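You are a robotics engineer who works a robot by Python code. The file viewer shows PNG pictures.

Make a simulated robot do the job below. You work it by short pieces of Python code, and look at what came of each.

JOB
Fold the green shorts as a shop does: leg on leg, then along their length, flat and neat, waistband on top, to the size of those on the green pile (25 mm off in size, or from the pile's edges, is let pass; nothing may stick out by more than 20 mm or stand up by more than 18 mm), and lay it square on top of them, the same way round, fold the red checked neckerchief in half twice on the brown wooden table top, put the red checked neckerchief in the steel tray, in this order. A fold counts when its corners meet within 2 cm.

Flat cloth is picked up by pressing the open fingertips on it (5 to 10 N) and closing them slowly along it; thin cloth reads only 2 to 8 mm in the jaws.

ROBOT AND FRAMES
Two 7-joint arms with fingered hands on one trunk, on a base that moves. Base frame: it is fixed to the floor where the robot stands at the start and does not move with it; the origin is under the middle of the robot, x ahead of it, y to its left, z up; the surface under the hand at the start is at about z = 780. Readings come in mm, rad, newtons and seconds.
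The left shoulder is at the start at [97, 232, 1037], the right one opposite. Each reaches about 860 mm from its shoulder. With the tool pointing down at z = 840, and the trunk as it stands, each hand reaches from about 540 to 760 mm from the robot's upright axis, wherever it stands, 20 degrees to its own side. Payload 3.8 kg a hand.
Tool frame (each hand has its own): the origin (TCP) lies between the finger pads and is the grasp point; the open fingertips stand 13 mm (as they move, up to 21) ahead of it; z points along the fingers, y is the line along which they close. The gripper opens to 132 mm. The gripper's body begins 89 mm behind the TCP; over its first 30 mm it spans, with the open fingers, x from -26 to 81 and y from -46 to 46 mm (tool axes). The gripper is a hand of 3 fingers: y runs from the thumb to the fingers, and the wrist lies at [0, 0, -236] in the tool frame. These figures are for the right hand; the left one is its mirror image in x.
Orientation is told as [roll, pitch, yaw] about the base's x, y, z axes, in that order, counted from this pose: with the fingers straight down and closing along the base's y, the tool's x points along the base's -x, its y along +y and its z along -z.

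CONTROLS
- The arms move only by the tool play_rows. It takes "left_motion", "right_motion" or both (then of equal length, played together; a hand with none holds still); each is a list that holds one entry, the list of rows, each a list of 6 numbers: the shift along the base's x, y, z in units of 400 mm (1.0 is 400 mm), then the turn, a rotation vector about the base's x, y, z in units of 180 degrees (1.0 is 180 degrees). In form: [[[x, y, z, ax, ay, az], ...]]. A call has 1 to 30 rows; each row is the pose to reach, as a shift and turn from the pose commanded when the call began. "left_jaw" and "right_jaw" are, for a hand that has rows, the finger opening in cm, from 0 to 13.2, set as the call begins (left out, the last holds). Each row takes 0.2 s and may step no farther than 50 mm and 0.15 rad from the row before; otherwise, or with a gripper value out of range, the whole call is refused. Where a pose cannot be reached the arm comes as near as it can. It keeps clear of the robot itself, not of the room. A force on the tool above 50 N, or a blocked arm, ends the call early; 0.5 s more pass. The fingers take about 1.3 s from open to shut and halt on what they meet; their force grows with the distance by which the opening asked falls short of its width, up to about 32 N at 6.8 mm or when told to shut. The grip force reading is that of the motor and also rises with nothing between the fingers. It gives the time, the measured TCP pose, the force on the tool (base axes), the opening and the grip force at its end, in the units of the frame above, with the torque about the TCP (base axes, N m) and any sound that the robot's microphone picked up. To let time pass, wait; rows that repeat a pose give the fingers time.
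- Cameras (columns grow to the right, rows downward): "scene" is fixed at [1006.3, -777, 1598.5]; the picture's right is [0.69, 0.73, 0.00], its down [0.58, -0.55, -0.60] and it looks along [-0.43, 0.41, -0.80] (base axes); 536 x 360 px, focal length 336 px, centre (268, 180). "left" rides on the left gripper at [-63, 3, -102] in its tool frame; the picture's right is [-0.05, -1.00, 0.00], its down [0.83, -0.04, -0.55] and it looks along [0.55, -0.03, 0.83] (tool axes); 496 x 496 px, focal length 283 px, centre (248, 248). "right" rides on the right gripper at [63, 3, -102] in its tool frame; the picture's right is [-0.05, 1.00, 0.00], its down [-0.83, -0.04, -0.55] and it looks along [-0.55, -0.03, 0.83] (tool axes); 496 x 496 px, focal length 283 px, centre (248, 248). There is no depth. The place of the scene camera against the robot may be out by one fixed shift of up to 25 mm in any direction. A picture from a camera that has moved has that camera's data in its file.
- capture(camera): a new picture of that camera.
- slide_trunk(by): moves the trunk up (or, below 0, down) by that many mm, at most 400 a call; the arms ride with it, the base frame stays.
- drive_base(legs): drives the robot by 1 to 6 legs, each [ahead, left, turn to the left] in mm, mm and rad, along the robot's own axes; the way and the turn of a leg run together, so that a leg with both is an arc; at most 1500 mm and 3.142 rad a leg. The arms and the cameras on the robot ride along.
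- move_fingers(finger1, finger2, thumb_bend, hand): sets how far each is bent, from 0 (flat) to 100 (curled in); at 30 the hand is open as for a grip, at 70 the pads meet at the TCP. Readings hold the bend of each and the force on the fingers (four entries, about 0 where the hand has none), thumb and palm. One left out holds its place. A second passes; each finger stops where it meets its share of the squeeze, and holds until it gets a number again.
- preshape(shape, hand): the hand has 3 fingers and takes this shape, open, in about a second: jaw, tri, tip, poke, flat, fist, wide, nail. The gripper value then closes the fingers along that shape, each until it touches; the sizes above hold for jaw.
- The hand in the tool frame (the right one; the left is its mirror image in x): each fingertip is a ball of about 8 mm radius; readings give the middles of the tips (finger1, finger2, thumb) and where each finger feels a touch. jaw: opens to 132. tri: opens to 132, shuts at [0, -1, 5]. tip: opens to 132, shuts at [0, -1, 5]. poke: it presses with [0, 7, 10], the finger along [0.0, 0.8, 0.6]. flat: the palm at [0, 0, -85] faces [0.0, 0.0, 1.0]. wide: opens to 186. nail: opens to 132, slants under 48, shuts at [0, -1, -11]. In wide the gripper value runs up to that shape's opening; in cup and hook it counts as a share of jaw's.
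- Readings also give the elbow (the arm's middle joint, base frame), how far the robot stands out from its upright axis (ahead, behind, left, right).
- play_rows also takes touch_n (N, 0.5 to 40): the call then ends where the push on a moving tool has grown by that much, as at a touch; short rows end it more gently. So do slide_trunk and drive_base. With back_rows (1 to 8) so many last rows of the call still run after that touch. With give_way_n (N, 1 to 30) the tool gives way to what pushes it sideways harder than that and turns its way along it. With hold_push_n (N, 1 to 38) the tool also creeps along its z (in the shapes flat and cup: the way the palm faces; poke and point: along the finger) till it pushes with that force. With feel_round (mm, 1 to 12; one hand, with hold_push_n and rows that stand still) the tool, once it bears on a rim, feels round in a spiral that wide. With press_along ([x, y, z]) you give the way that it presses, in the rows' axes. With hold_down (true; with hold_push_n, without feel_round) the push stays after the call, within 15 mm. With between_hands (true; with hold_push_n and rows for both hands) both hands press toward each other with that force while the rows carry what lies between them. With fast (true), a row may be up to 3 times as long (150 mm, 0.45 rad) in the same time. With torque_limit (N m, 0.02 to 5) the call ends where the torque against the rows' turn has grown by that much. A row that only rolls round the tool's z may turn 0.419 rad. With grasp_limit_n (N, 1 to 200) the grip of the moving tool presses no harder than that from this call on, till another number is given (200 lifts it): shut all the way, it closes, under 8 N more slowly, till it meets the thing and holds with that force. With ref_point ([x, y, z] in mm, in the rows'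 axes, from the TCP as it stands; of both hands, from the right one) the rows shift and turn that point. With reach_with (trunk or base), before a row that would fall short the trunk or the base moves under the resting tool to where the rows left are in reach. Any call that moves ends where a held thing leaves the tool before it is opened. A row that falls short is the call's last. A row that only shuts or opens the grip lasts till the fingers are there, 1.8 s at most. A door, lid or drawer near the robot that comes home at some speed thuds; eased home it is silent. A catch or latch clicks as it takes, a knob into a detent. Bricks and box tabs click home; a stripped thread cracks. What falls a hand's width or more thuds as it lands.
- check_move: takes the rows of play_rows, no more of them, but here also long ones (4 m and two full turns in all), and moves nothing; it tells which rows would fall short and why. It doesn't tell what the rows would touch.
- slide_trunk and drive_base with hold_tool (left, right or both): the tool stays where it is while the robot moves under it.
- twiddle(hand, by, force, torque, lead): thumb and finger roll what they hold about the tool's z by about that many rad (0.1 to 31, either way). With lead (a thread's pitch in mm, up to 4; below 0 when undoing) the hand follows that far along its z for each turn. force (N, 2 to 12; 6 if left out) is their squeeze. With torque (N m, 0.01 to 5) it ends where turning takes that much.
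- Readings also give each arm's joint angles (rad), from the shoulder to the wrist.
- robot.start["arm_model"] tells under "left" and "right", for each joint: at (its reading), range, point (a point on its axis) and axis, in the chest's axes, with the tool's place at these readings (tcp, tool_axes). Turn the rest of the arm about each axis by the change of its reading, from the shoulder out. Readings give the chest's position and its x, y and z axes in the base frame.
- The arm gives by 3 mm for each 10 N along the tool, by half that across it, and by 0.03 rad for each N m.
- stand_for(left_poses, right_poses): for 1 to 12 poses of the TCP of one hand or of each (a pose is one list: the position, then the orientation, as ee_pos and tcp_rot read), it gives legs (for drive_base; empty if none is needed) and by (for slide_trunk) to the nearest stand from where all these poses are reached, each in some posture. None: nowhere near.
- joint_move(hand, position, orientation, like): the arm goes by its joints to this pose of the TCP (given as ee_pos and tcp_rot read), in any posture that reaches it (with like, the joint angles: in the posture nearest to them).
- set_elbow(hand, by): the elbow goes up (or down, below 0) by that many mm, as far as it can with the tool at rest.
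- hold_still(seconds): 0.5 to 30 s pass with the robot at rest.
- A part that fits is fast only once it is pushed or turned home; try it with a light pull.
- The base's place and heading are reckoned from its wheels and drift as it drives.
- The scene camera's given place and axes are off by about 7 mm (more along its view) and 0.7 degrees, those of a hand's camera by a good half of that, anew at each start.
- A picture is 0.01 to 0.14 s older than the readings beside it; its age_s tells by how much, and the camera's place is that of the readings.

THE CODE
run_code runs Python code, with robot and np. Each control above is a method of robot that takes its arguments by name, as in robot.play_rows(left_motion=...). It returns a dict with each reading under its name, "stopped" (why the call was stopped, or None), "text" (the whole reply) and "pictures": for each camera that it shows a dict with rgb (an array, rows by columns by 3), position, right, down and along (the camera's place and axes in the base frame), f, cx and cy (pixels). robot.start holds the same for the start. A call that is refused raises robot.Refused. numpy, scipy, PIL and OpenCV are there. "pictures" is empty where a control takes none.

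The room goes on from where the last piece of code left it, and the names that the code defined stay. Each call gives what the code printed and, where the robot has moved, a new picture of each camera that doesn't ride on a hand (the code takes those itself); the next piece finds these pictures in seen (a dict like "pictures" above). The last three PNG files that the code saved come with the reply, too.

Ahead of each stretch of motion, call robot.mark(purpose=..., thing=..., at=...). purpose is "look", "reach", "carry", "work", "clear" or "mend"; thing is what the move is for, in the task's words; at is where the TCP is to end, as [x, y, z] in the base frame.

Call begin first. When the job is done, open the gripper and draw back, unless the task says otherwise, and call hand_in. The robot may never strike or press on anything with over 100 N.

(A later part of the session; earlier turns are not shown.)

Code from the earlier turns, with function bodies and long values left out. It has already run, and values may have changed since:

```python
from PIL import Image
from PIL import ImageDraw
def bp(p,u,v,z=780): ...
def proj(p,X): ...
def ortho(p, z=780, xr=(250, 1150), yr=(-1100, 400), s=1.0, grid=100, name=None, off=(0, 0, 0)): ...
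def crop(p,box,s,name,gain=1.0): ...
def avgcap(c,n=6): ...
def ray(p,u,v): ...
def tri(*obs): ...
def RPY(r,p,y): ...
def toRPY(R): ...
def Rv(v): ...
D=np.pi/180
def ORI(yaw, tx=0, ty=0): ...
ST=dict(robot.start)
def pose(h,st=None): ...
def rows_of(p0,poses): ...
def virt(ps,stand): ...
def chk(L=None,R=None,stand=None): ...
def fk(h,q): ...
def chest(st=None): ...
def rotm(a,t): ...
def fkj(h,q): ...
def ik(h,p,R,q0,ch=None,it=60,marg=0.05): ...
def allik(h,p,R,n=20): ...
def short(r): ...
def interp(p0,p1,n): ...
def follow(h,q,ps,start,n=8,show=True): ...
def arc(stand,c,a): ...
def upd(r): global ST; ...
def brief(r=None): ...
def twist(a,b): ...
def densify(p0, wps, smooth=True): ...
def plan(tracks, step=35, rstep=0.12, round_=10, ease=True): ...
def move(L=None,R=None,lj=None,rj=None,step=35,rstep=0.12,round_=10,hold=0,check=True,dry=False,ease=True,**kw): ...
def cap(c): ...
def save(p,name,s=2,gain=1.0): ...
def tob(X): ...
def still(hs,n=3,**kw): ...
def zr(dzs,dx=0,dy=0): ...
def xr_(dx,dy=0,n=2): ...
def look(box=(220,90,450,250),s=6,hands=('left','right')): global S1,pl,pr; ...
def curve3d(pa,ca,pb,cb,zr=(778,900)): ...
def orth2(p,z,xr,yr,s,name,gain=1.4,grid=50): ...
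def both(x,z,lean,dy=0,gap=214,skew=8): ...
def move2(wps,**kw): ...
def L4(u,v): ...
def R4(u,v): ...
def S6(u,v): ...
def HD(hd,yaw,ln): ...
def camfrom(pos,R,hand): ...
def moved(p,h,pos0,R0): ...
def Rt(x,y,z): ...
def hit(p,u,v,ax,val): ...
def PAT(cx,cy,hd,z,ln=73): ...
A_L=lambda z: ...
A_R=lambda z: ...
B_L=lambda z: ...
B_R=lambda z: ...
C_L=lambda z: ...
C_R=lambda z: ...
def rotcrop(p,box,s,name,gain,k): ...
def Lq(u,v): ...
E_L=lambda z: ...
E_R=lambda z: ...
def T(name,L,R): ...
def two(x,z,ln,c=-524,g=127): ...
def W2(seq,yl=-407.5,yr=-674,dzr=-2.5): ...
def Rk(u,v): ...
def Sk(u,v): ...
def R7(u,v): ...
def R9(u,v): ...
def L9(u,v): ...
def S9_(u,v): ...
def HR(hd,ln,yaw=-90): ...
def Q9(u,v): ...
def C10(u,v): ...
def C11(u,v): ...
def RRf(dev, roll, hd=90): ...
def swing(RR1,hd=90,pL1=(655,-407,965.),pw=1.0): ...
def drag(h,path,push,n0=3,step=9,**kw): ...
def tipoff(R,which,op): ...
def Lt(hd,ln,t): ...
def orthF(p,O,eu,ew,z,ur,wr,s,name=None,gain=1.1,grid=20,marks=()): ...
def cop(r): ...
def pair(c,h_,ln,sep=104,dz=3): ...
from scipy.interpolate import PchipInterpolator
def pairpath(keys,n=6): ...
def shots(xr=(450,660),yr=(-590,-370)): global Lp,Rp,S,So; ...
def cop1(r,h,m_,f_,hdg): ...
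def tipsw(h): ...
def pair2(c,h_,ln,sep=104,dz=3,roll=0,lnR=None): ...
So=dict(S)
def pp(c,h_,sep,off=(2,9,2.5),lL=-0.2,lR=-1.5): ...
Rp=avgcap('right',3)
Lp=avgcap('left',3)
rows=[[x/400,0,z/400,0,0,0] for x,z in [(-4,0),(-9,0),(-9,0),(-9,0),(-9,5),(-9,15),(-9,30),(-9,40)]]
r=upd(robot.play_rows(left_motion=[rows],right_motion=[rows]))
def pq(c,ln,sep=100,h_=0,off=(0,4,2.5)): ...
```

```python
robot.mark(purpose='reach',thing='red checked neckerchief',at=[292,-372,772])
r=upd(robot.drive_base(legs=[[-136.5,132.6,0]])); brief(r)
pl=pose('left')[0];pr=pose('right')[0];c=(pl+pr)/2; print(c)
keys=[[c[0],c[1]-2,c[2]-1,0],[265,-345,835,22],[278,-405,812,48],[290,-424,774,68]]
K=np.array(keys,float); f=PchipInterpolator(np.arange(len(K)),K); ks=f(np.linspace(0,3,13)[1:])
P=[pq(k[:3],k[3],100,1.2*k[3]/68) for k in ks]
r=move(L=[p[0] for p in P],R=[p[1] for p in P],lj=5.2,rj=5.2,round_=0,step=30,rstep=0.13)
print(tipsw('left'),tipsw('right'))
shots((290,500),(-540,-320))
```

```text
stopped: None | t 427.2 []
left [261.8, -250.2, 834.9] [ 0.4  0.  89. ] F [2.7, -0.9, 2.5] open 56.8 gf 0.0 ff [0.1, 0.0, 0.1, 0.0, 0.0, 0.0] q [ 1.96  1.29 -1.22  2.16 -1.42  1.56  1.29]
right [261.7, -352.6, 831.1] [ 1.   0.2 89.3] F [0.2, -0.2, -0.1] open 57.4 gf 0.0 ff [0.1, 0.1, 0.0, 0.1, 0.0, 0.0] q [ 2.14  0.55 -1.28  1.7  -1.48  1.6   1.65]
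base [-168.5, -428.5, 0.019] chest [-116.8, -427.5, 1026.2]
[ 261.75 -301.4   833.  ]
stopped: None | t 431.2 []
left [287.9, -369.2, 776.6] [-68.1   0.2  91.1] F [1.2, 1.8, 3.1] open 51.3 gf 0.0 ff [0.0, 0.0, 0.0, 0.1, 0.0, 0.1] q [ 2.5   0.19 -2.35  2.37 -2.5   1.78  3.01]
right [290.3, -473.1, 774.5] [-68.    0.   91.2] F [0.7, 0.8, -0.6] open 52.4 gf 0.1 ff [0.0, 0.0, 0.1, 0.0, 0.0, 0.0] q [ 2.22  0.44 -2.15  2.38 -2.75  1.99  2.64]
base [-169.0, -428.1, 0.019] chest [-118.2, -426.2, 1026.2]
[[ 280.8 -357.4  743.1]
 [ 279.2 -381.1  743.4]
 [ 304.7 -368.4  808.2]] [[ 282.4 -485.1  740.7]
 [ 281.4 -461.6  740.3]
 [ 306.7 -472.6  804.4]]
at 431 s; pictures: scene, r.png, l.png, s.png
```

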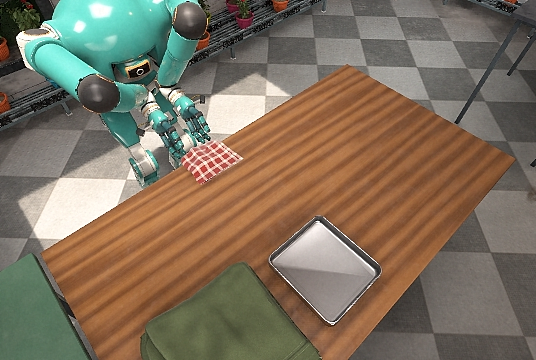

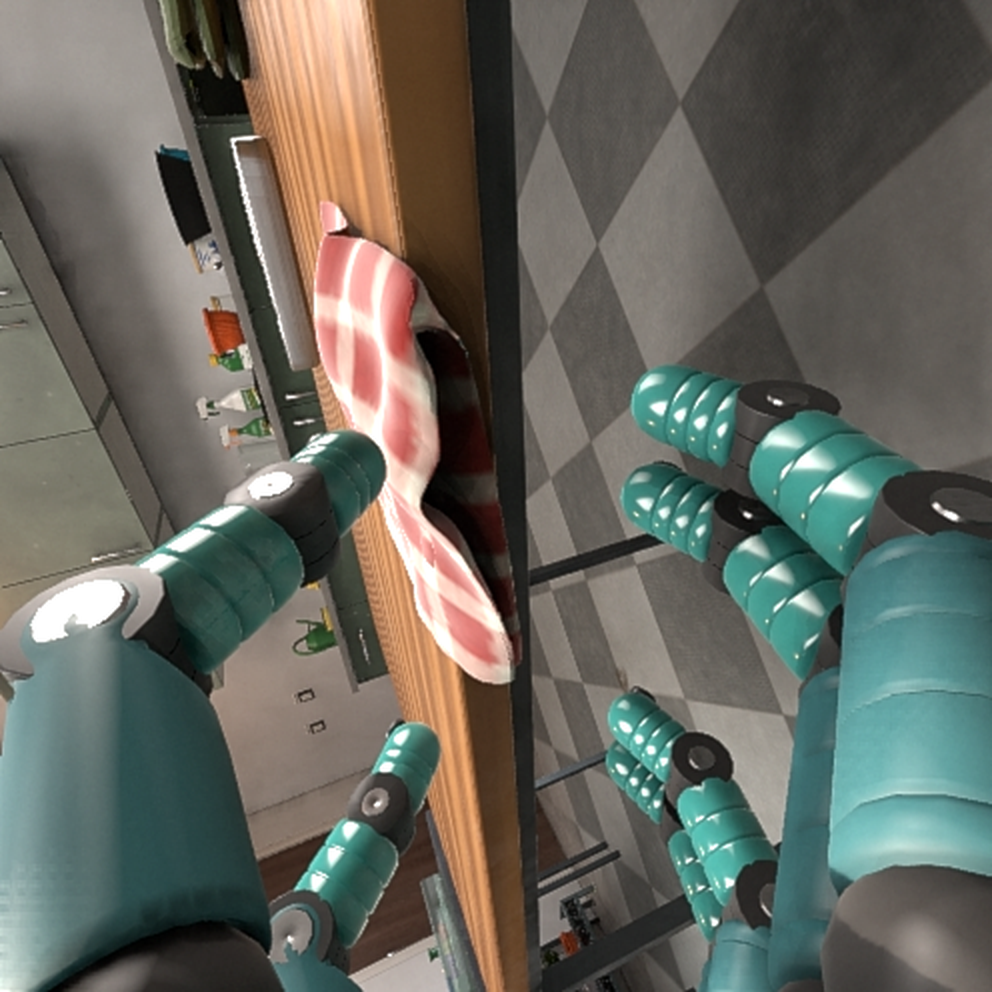

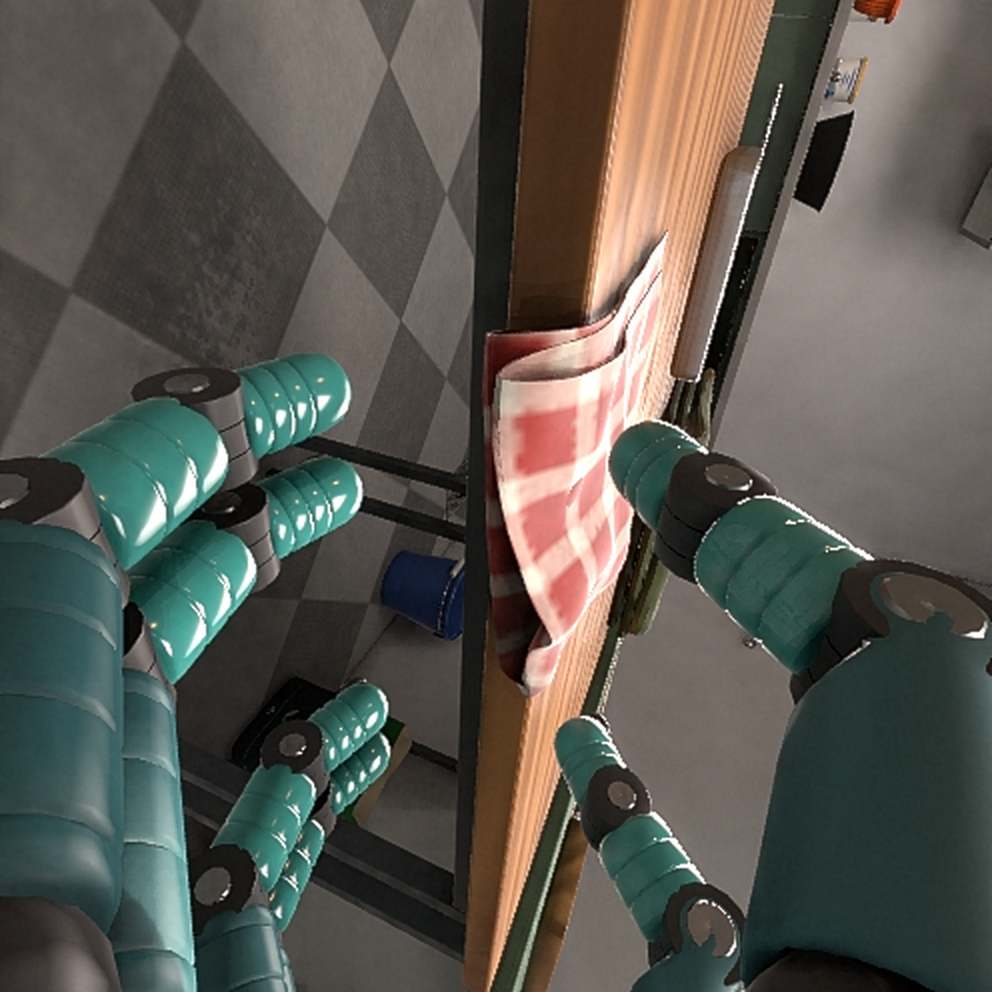

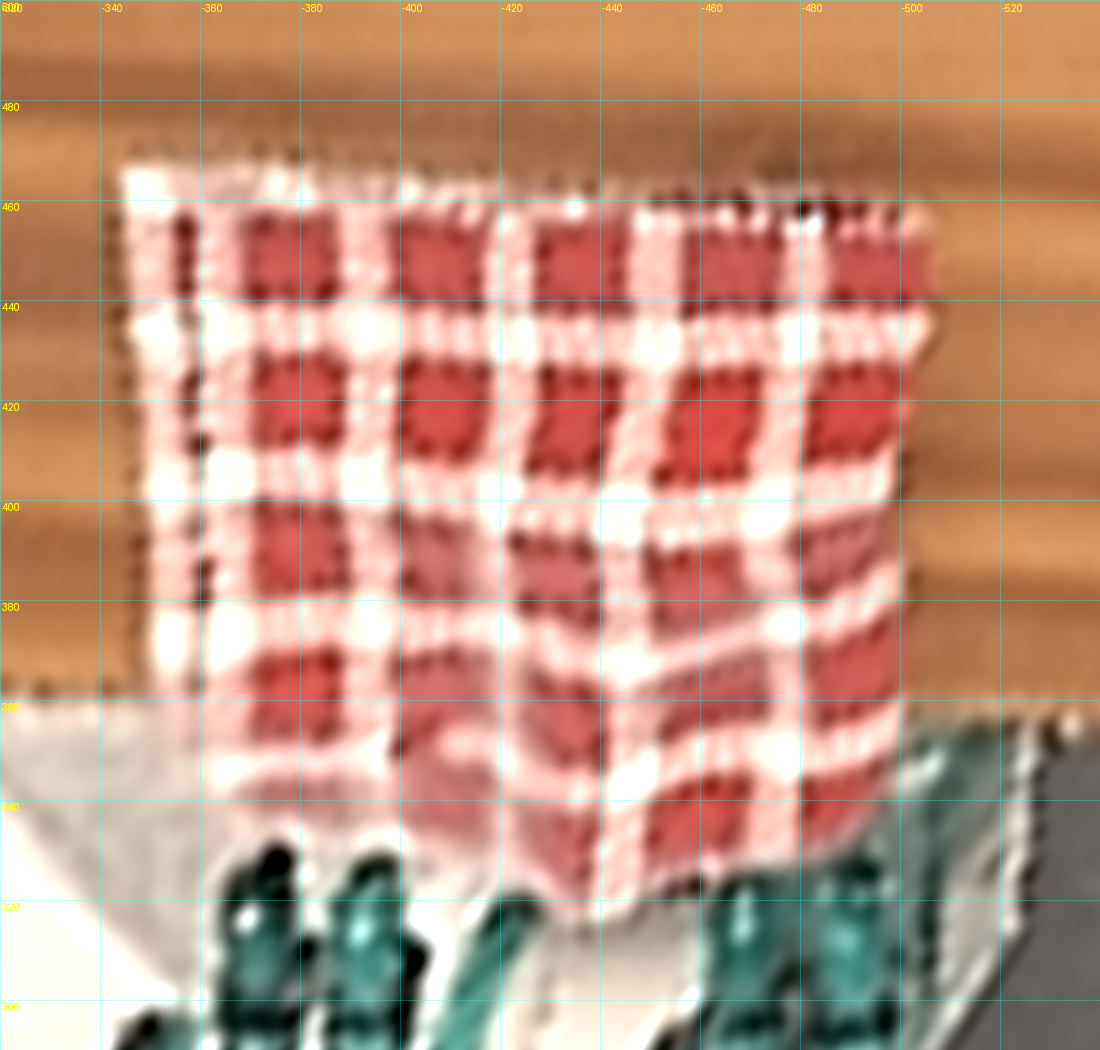

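```python
Rp=avgcap('right',6); Lp=avgcap('left',6)
def ticks(p,box,s,name,gain=1.2):
    im=Image.fromarray(np.clip(p['rgb']*gain,0,255).astype('u1')).crop(box); im=im.resize((im.width*s,im.height*s),Image.BICUBIC); d_=ImageDraw.Draw(im,'RGBA')
    for u in range((box[0]//10+1)*10,box[2],10): d_.line([((u-box[0])*s,0),((u-box[0])*s,im.height)],fill=(0,255,255,50)); d_.text(((u-box[0])*s+2,2),str(u),fill=(255,255,0))
    for v in range((box[1]//10+1)*10,box[3],10): d_.line([(0,(v-box[1])*s),(im.width,(v-box[1])*s)],fill=(0,255,255,50)); d_.text((2,(v-box[1])*s+1),str(v),fill=(255,255,0))
    if name: im.save(name)
    return im
ticks(Lp,(230,105,350,360),5,'a.png',1.3); ticks(Rp,(150,90,275,355),5,'b.png',1.3)
print(Lp['position'],Rp['position'])
```

```text
[ 190.6 -308.3  811.6] [ 196.1 -538.   809.5]
at 431 s; pictures: a.png, b.png
```

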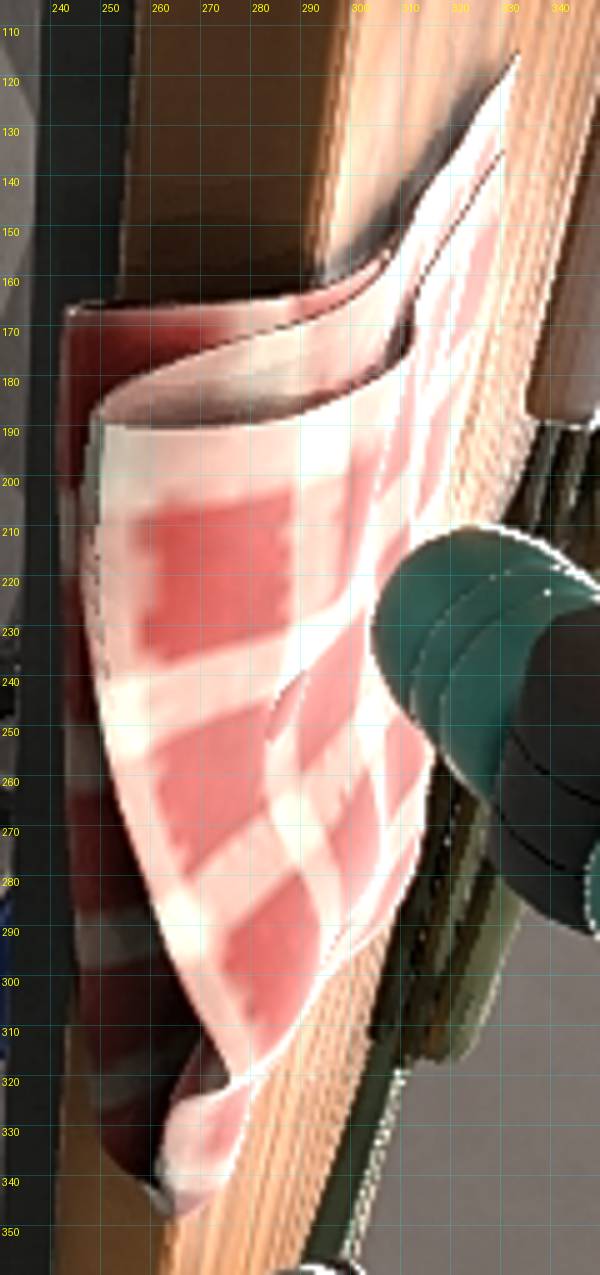

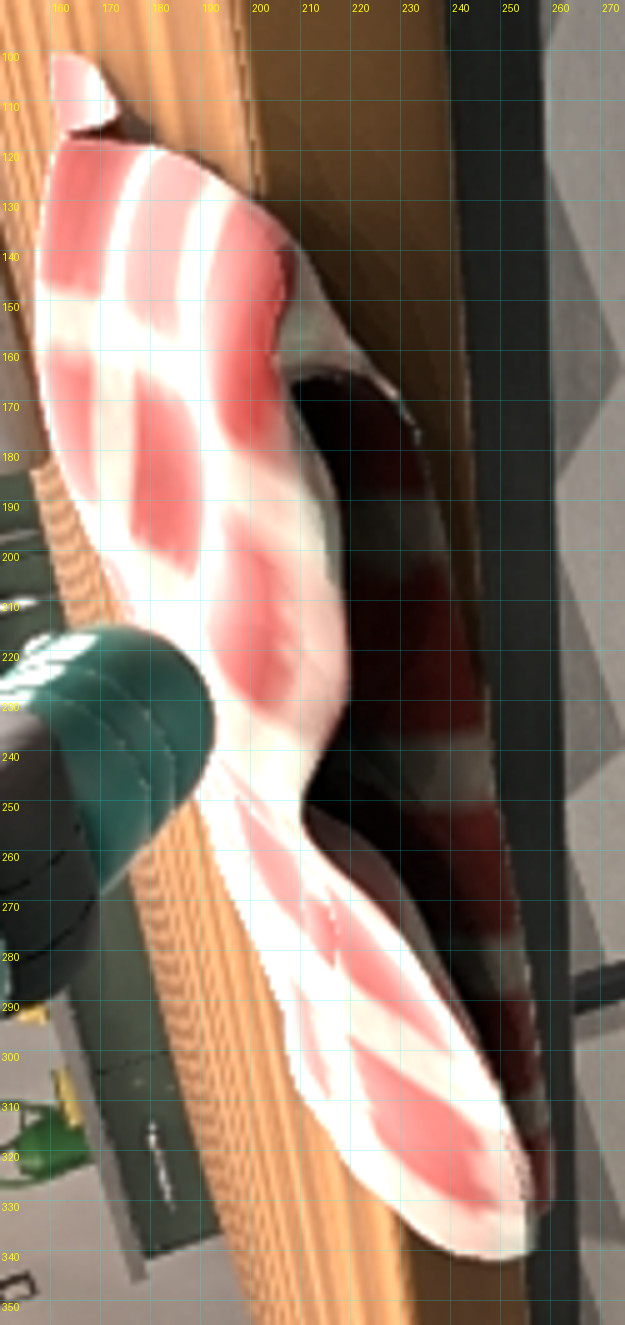

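```python
Lo=dict(Lp); Lo['position']=np.array(Lp['position'])-[0,6,2.5]
for nm,a,b in [('Dlow',(243,167),(260,331)),('Dup',(249,188),(256,339)),('s1',(241.5,208),(257,312)),('s2',(243,256),(253,283)),('s3',(246,293),(248,245)),('s4',(248,323),(238,196)),('C',(262,343),(213,156)),('up s3',(277,321),(219,225))]:
    print(nm,tri((Lp,*a),(Rp,*b)),tri((Lo,*a),(Rp,*b)))
# table edge from lines
for nm,p,pts,z in [('L top',Lp,[(316,0),(295,135),(292,160),(263,352),(248.5,495)],780),('R top',Rp,[(187,0),(198,100),(201,128),(232,350),(245,495)],777.5)]:
    print(nm,[bp(p,u,v,z).round(0).tolist() for u,v in pts])
for p,nm,z in ((Lp,'l.png',780),(Rp,'r.png',777.5)):
    im=Image.fromarray(np.clip(p['rgb']*1.3,0,255).astype('u1')).resize((992,992),Image.LANCZOS); d_=ImageDraw.Draw(im)
    for dx,dz,col in ((0,0,(0,255,0)),(0,-25,(0,0,255))):
        X=np.array([[347+dx-0.03*(y+430),y,z+dz] for y in range(-800,-50,10)],float); uv,zc=proj(p,X)
        for q,k in zip(uv,zc):
            if k>0: d_.ellipse([q[0]*2-1.5,q[1]*2-1.5,q[0]*2+1.5,q[1]*2+1.5],fill=col)
    im.save(nm)
```

```text
Dlow (array([ 332.6, -354.8,  753.7]), [1.0, 1.0]) (array([ 328.8, -359.4,  754.1]), [0.1, 0.1])
Dup (array([ 322. , -361.6,  761.7]), [1.2, 1.2]) (array([ 318.5, -366. ,  761.8]), [0.0, 0.0])
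s1 (array([ 331.6, -378.4,  755.3]), [0.3, 0.3]) (array([ 327.9, -382.3,  755.6]), [0.8, 0.8])
s2 (array([ 329.5, -410.1,  758.6]), [0.7, 0.7]) (array([ 325.9, -413.1,  758.8]), [0.5, 0.5])
s3 (array([ 330.6, -441. ,  761.3]), [1.5, 1.5]) (array([ 327. , -443.3,  761.3]), [0.3, 0.3])
s4 (array([ 333.6, -472.7,  764.1]), [1.2, 1.2]) (array([ 330.1, -474.2,  764. ]), [0.1, 0.1])
C (array([ 338.2, -495. ,  775.2]), [1.9, 1.9]) (array([ 334.6, -496. ,  774.8]), [0.6, 0.6])
up s3 (array([ 331.2, -459.1,  781.7]), [5.5, 5.5]) (array([ 327.8, -461.1,  781.2]), [4.1, 4.1])
L top [[339.0, -285.0, 780.0], [336.0, -335.0, 780.0], [337.0, -348.0, 780.0], [334.0, -498.0, 780.0], [382.0, -962.0, 780.0]]
R top [[334.0, -555.0, 778.0], [337.0, -521.0, 778.0], [339.0, -509.0, 778.0], [331.0, -345.0, 778.0], [372.0, 156.0, 778.0]]
at 431 s; pictures: l.png, r.png
```

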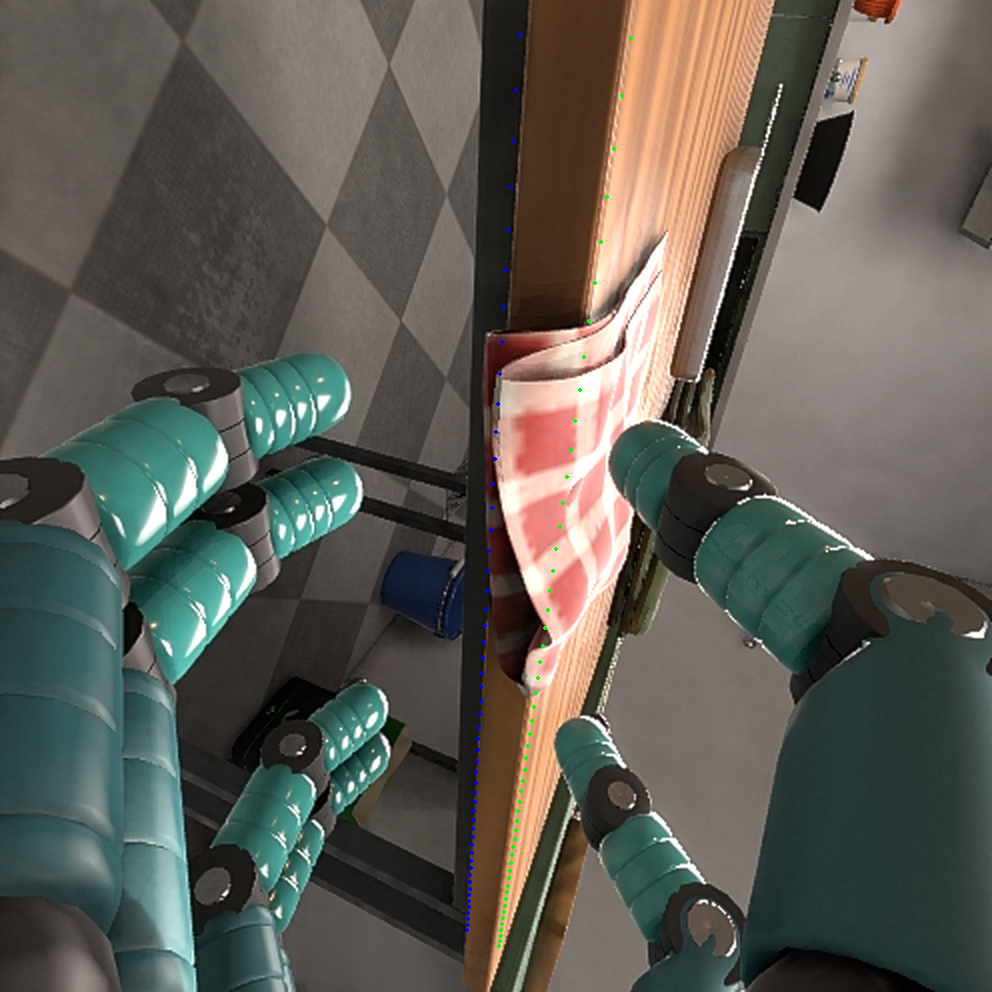

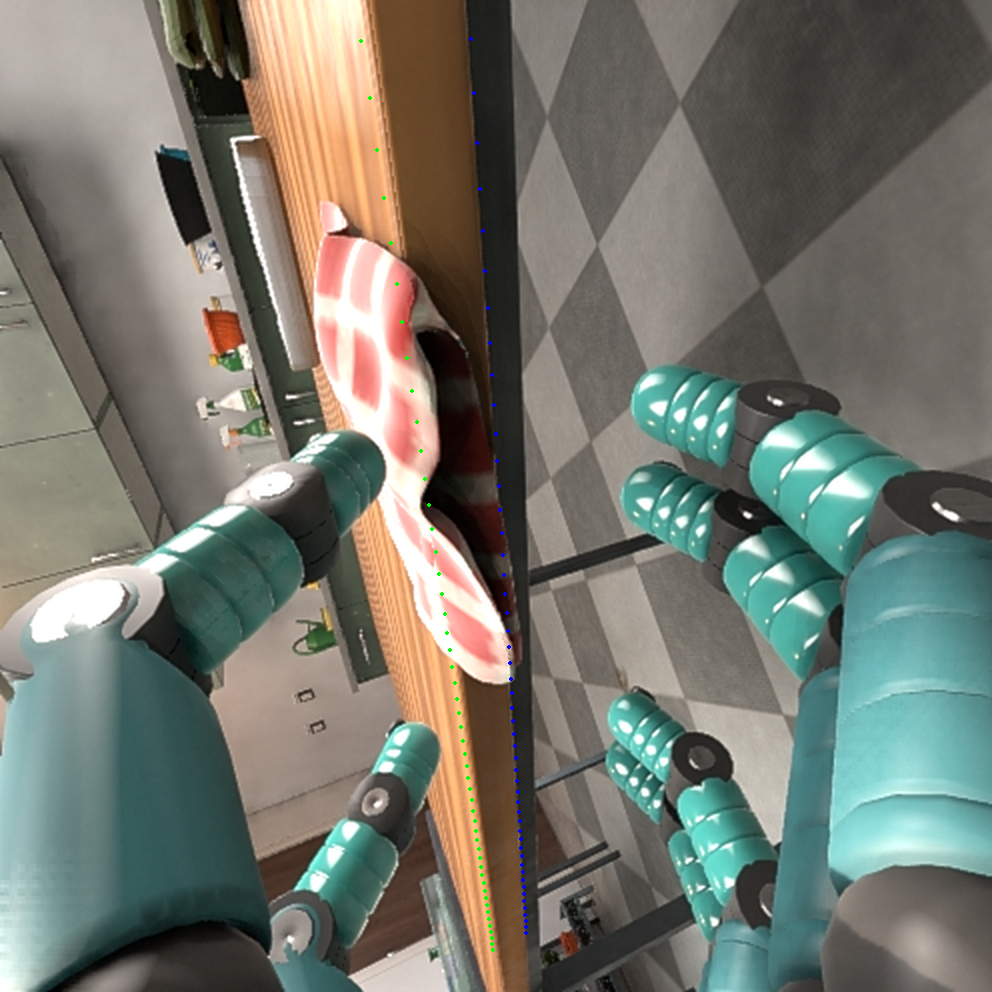

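```python
def fp(f,hd,ln,o):
    R_=HD(hd,90,ln); return (np.array(f,float)-R_@np.array([0,o/2+8,5.]),R_)
LN=68
L1=fp((335.5,-372,742.5),-0.8,LN,66); R1=fp((338,-466,743),4.2,LN,66); print(L1[0],R1[0])
robot.mark(purpose='reach',thing='red checked neckerchief',at=L1[0].round().tolist())
r=move(L=[L1],R=[R1],lj=6.6,rj=6.6,step=16,hold=1)
print(tipsw('left'),tipsw('right'))
Rp=avgcap('right',4); save(Rp,'r.png',2,1.3); Lp=avgcap('left',4); save(Lp,'l.png',2,1.3)
```

```text
[ 346.22190583 -372.14971578  782.387571  ] [ 348.69415433 -465.2146704   782.887571  ]
stopped: None | t 432.7 []
left [346.7, -371.8, 782.8] [-68.   -0.1  89.2] F [1.2, 1.6, 3.1] open 65.1 gf 0.0 ff [0.0, 0.1, 0.0, 0.0, 0.0, 0.1] q [ 2.43  0.44 -2.3   2.27 -2.7   1.68  2.71]
right [348.4, -464.9, 782.2] [-68.1   0.2  94. ] F [0.6, 0.9, -0.7] open 65.1 gf 0.1 ff [0.0, 0.0, 0.0, 0.0, 0.0, 0.0] q [ 2.3   0.55 -2.2   2.28 -2.82  1.74  2.54]
base [-169.0, -428.0, 0.019] chest [-118.0, -426.0, 1025.7]
[[ 337.3 -359.   741.6]
 [ 336.3 -383.   743. ]
 [ 366.2 -372.3  820.7]] [[ 338.7 -478.   742.3]
 [ 337.2 -453.9  743.3]
 [ 368.5 -463.   819.9]]
at 433 s; pictures: scene, r.png, l.png
```

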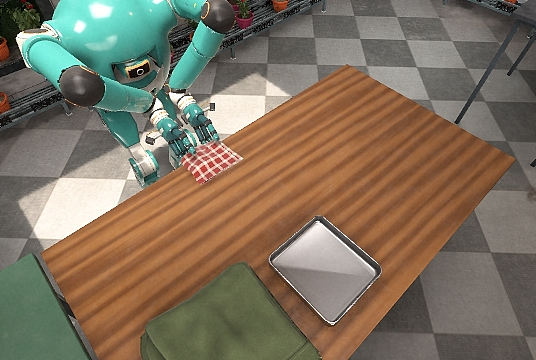

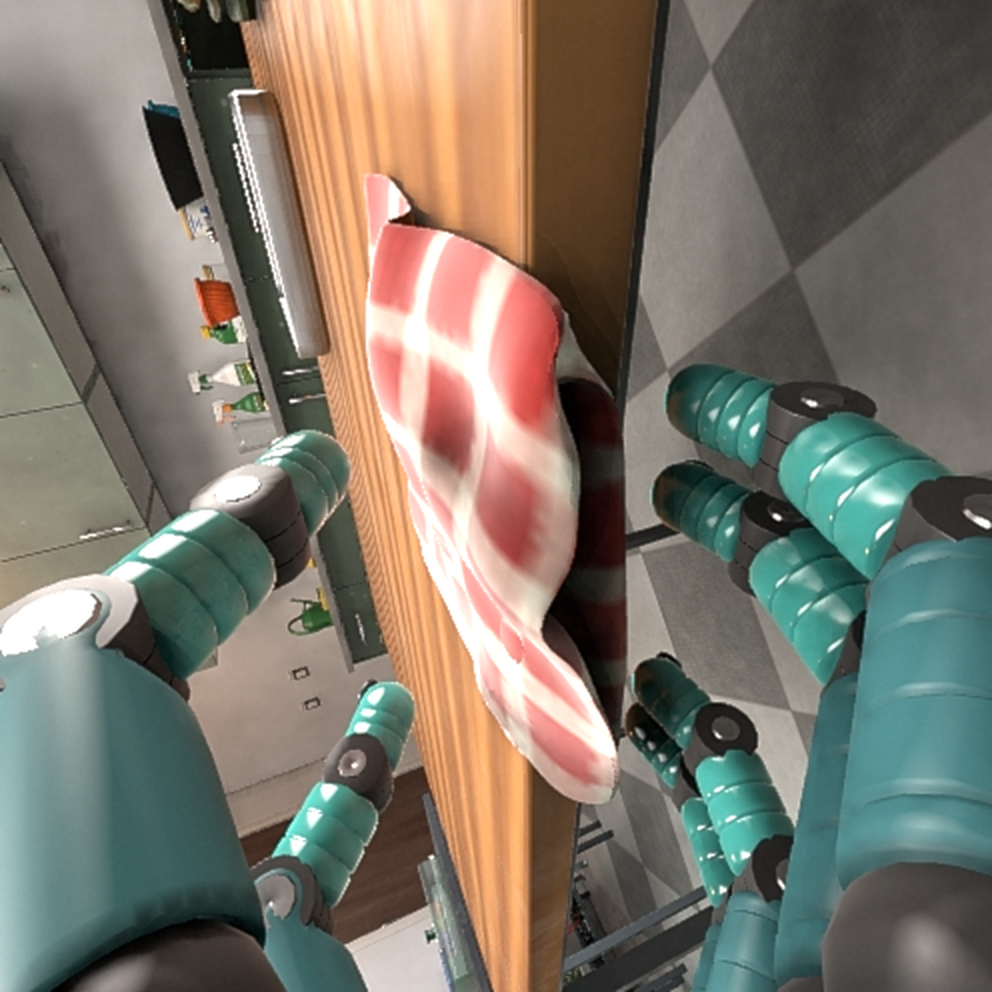

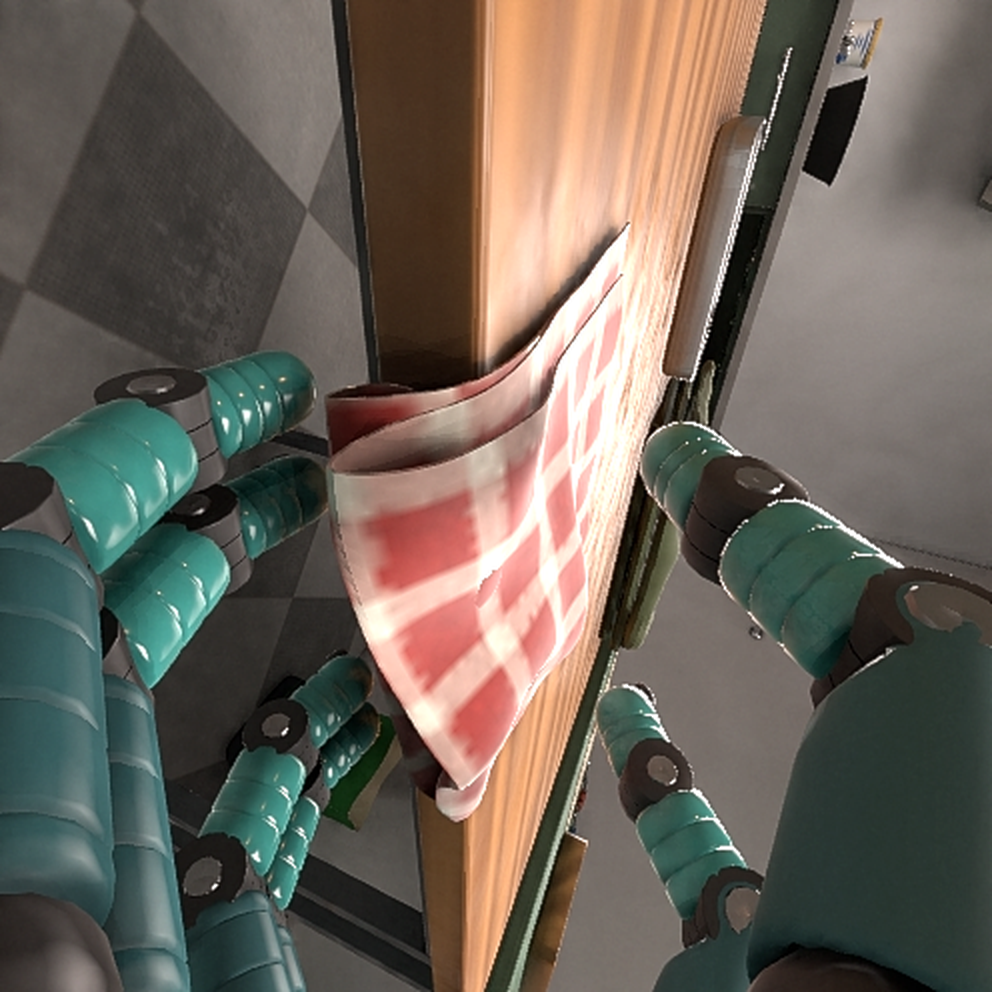

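```python
L1p=dict(Lo); L1p['position']=Lo['position']+[0,6,2.5]
def edge_u(p,v,u0,w=5):
    g=p['rgb'][v-3:v+4].astype(float).sum(2).mean(0); d=np.abs(np.diff(g))[u0-w:u0+w]; i=d.argmax(); k=np.arange(max(i-1,0),min(i+2,len(d)))
    return u0-w+1+(k*d[k]).sum()/d[k].sum()
def slope(p,u,v):
    o,d=ray(p,u,v); n=np.array([1,0.03,0]); return (o@n,o[2],d[2]/(d@n))
def cross(a,b):
    x=(b[1]-a[1]+a[2]*a[0]-b[2]*b[0])/(a[2]-b[2]); return round(x+0.03*430,1),round(a[1]+a[2]*(x-a[0]),1)
for nm,p1,p2 in [('bot',(120,256),(150,187)),('top',(120,296),(150,237))]:
    u1=edge_u(L1p,*p1);u2=edge_u(Lp,*p2); print(nm,u1,u2,'x at y=-430, z:',cross(slope(L1p,u1,p1[0]+.5),slope(Lp,u2,p2[0]+.5)))
u2=edge_u(Rp,110,266); print(u2,cross((196.1-0.03*538,809.5,(777.5-809.5)/(339-0.03*509-196.1+0.03*538)),slope(Rp,u2,110.5)))
print('Dlow',tri((L1p,243,167),(Lp,163.5,198.5)),'Dup',tri((L1p,249,188),(Lp,166,233)))
print('LL',tri((L1p,333.3,115.5),(Lp,314.5,111.5)))
```

```text
bot 255.86775631500743 186.38388625592418 x at y=-430, z: (np.float64(350.7), np.float64(754.9))
top 298.02528901734104 239.8051554207733 x at y=-430, z: (np.float64(349.1), np.float64(778.3))
263.95530236634534 (np.float64(346.7), np.float64(775.3))
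Dlow (array([ 329.4, -353.2,  756. ]), [0.4, 0.4]) Dup (array([ 318. , -359.5,  764.3]), [0.4, 0.4])
LL (array([ 467.8, -339.3,  782. ]), [0.7, 0.7])
at 433 s; pictures: none, as the robot has not moved
```

```python
Lw=[fp(f,-0.8,LN,66) for f in [(337.5,-372,751),(337.5,-372,766),(336,-372,783)]]
Rw_=[fp(f,4.2,LN,66) for f in [(339.3,-466,752),(339.3,-466,766),(338,-466,781)]]
r=move(L=Lw,R=Rw_,step=7,round_=3,touch_n=6)
print(tipsw('left'),tipsw('right'))
Rp=avgcap('right',4); save(Rp,'r.png',2,1.3); Lp=avgcap('left',4); save(Lp,'l.png',2,1.3)
```

```text
stopped: None | t 435.8 []
left [346.7, -373.3, 822.8] [-68.   -0.1  89.2] F [0.0, 0.1, 0.0] open 65.1 gf 0.1 ff [0.0, 0.1, 0.1, 0.1, 0.1, 0.1] q [ 2.51  0.5  -2.25  2.33 -2.65  1.66  2.66]
right [348.8, -465.1, 821.1] [-67.9  -0.1  94.3] F [0.0, 0.2, -0.1] open 65.1 gf 0.1 ff [0.0, 0.1, 0.0, 0.1, 0.0, 0.0] q [ 2.39  0.61 -2.15  2.35 -2.76  1.71  2.51]
base [-169.0, -428.0, 0.019] chest [-118.2, -426.2, 1027.5]
[[ 337.3 -360.5  781.6]
 [ 336.3 -384.5  783. ]
 [ 366.2 -373.8  860.7]] [[ 339.  -478.   781.2]
 [ 337.5 -454.   782.3]
 [ 369.  -463.3  858.7]]
at 436 s; pictures: scene, r.png, l.png
```

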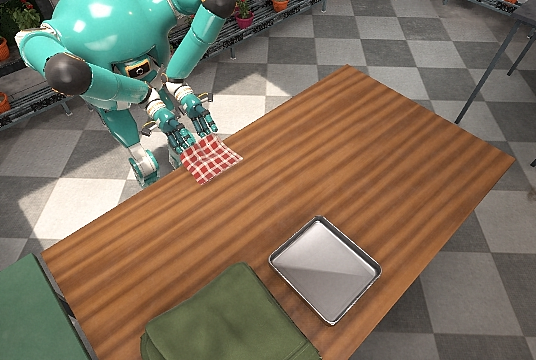

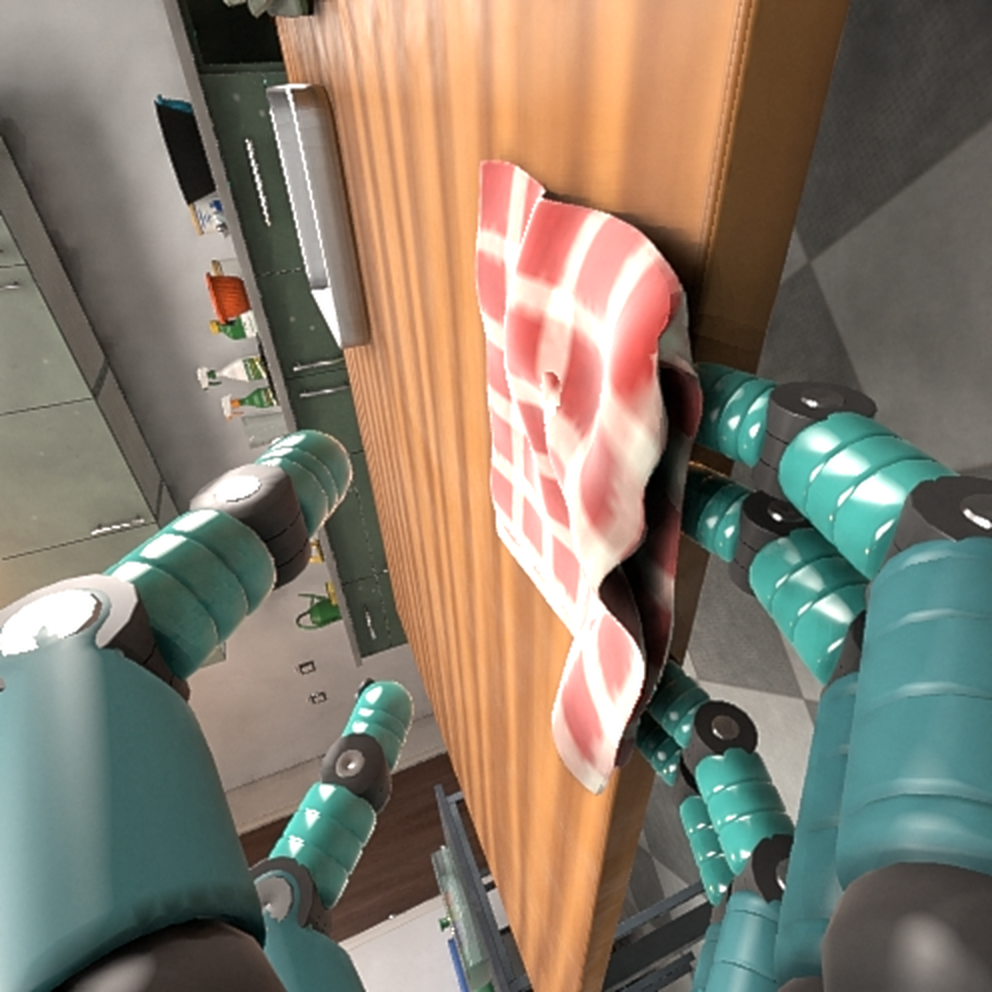

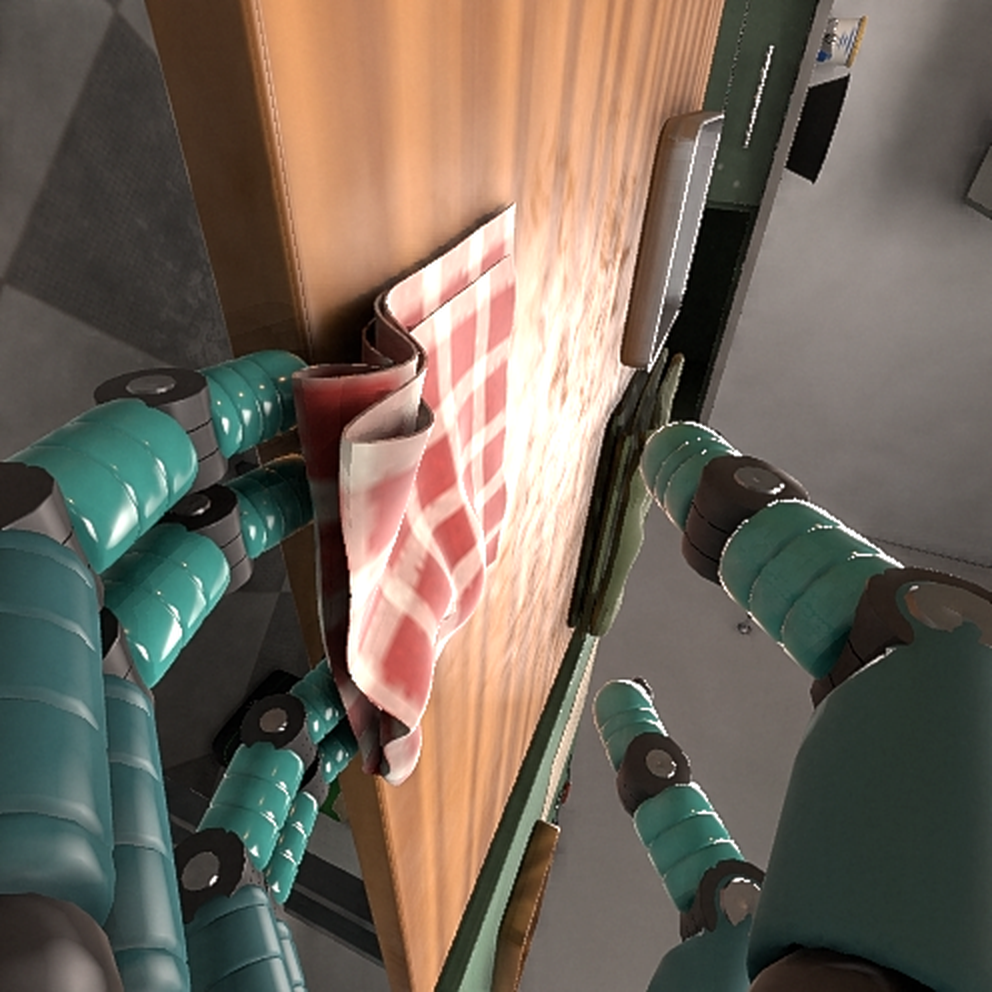

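```python
ticks(Lp,(130,140,250,400),5,'a.png',1.7); ticks(Rp,(265,130,385,405),5,'b.png',1.7)
```

```text
at 436 s; pictures: a.png, b.png
```

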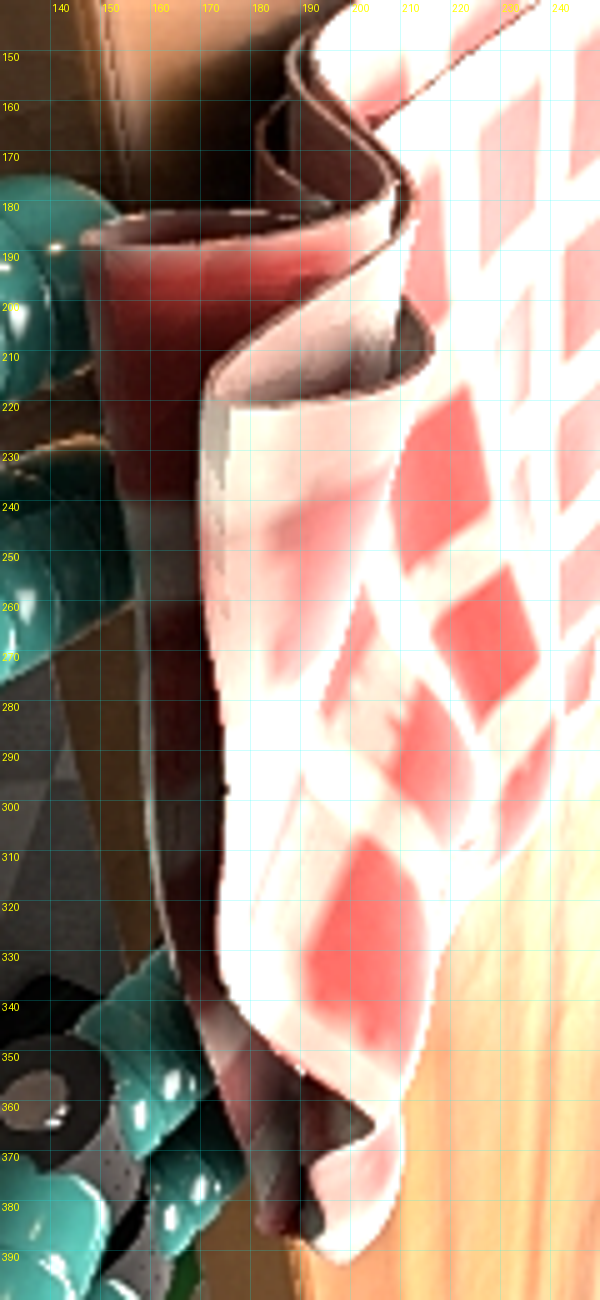

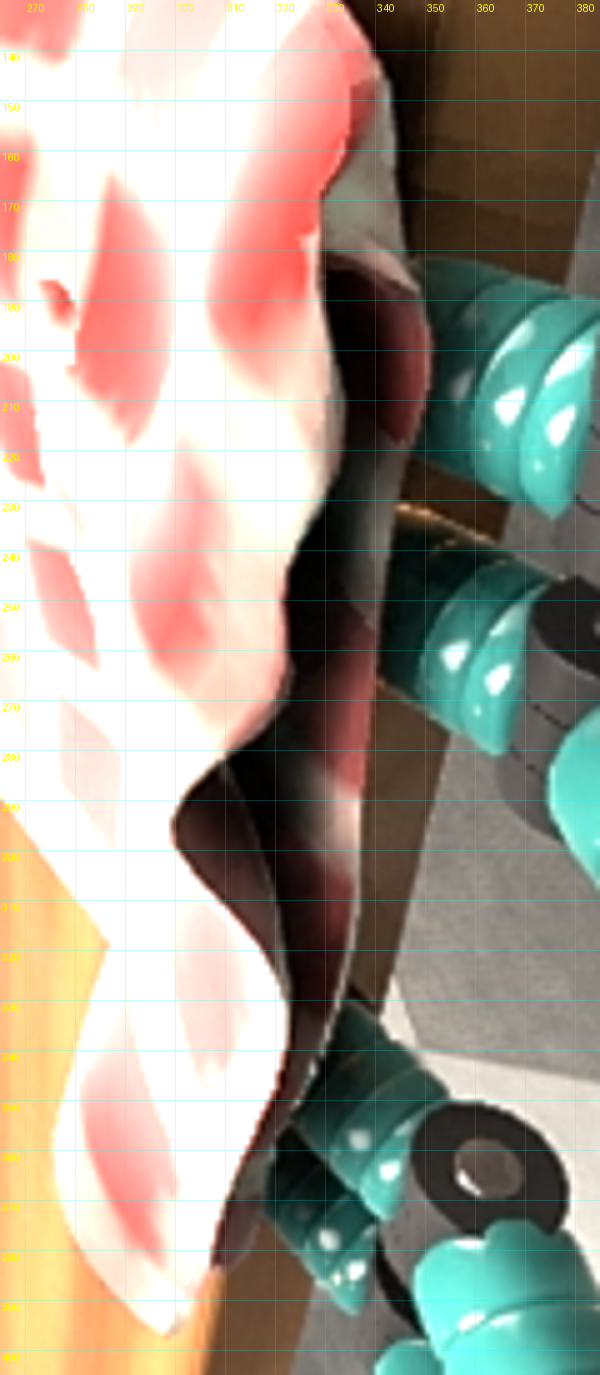

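```python
Lo=dict(Lp); Lo['position']=np.array(Lp['position'])-[0,5,2]
for nm,a,b in [('Dlow',(146,187),(309,383)),('Dup',(172,217),(299,397)),('s1',(156,248),(321,362)),('s2',(159,305),(330,338)),('s3',(172,346),(337,293)),('s4',(181,373),(344,235)),('C',(194,386),(341,175))]:
    print(nm,tri((Lo,*a),(Rp,*b)))
def bpy(p,u,v,y):
    o,d=ray(p,u,v); return o+d*(y-o[1])/d[1]
for u,v,y in [(146,187,-353),(180,189,-353),(205,183,-352),(212,180,-351),(200,165,-351),(188,152,-350),(181,168,-354),(172,217,-359),(217,208,-360)]: print((u,v),bpy(Lp,u,v,y).round(1))
```

```text
Dlow (array([ 328.2, -355.3,  789.2]), [1.5, 1.5])
Dup (array([ 321.8, -361.3,  802.3]), [0.2, 0.2])
s1 (array([ 327. , -381.8,  787.6]), [0.5, 0.5])
s2 (array([ 323. , -410.4,  788.4]), [0.3, 0.3])
s3 (array([ 324.9, -442. ,  789.6]), [0.1, 0.1])
s4 (array([ 328.2, -471.2,  789.9]), [0.2, 0.2])
C (array([ 334.3, -493.7,  792.4]), [1.0, 1.0])
(146, 187) [ 332.2 -353.   785.6]
(180, 189) [ 336.6 -353.   797.8]
(205, 183) [ 344.2 -352.   804.4]
(212, 180) [ 346.1 -351.   806.5]
(200, 165) [ 359.4 -351.   793.4]
(188, 152) [ 370.7 -350.   780.4]
(181, 168) [ 359.3 -354.   783.4]
(172, 217) [ 325.7 -359.   801. ]
(217, 208) [ 341.2 -360.   811.1]
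at 436 s; pictures: none, as the robot has not moved
```

```python
robot.mark(purpose='mend',thing='red checked neckerchief',at=[329,-373,816])
r=move(L=[fp((319,-373,777),-0.8,LN,66)],R=[fp((330,-466,776),4.2,LN,66)],step=7)
print(tipsw('left'),tipsw('right'))
Rp=avgcap('right',4); save(Rp,'r.png',2,1.3); Lp=avgcap('left',4); save(Lp,'l.png',2,1.3)
```

```text
stopped: None | t 437.4 []
left [329.3, -372.2, 817.5] [-67.9  -0.1  89.2] F [0.2, 0.2, 0.0] open 65.1 gf 0.0 ff [0.0, 0.0, 0.0, 0.0, 0.0, 0.1] q [ 2.5   0.47 -2.25  2.37 -2.63  1.72  2.7 ]
right [340.8, -465.4, 816.3] [-67.9  -0.1  94.3] F [0.1, 0.1, 0.0] open 65.1 gf 0.0 ff [0.0, 0.0, 0.0, 0.0, 0.0, 0.1] q [ 2.37  0.6  -2.15  2.36 -2.76  1.74  2.52]
base [-169.0, -428.0, 0.019] chest [-118.0, -426.1, 1026.7]
[[ 319.8 -359.4  776.4]
 [ 318.8 -383.4  777.7]
 [ 348.9 -372.7  855.3]] [[ 331.  -478.3  776.4]
 [ 329.5 -454.3  777.5]
 [ 361.  -463.6  853.9]]
at 437 s; pictures: scene, r.png, l.png
```

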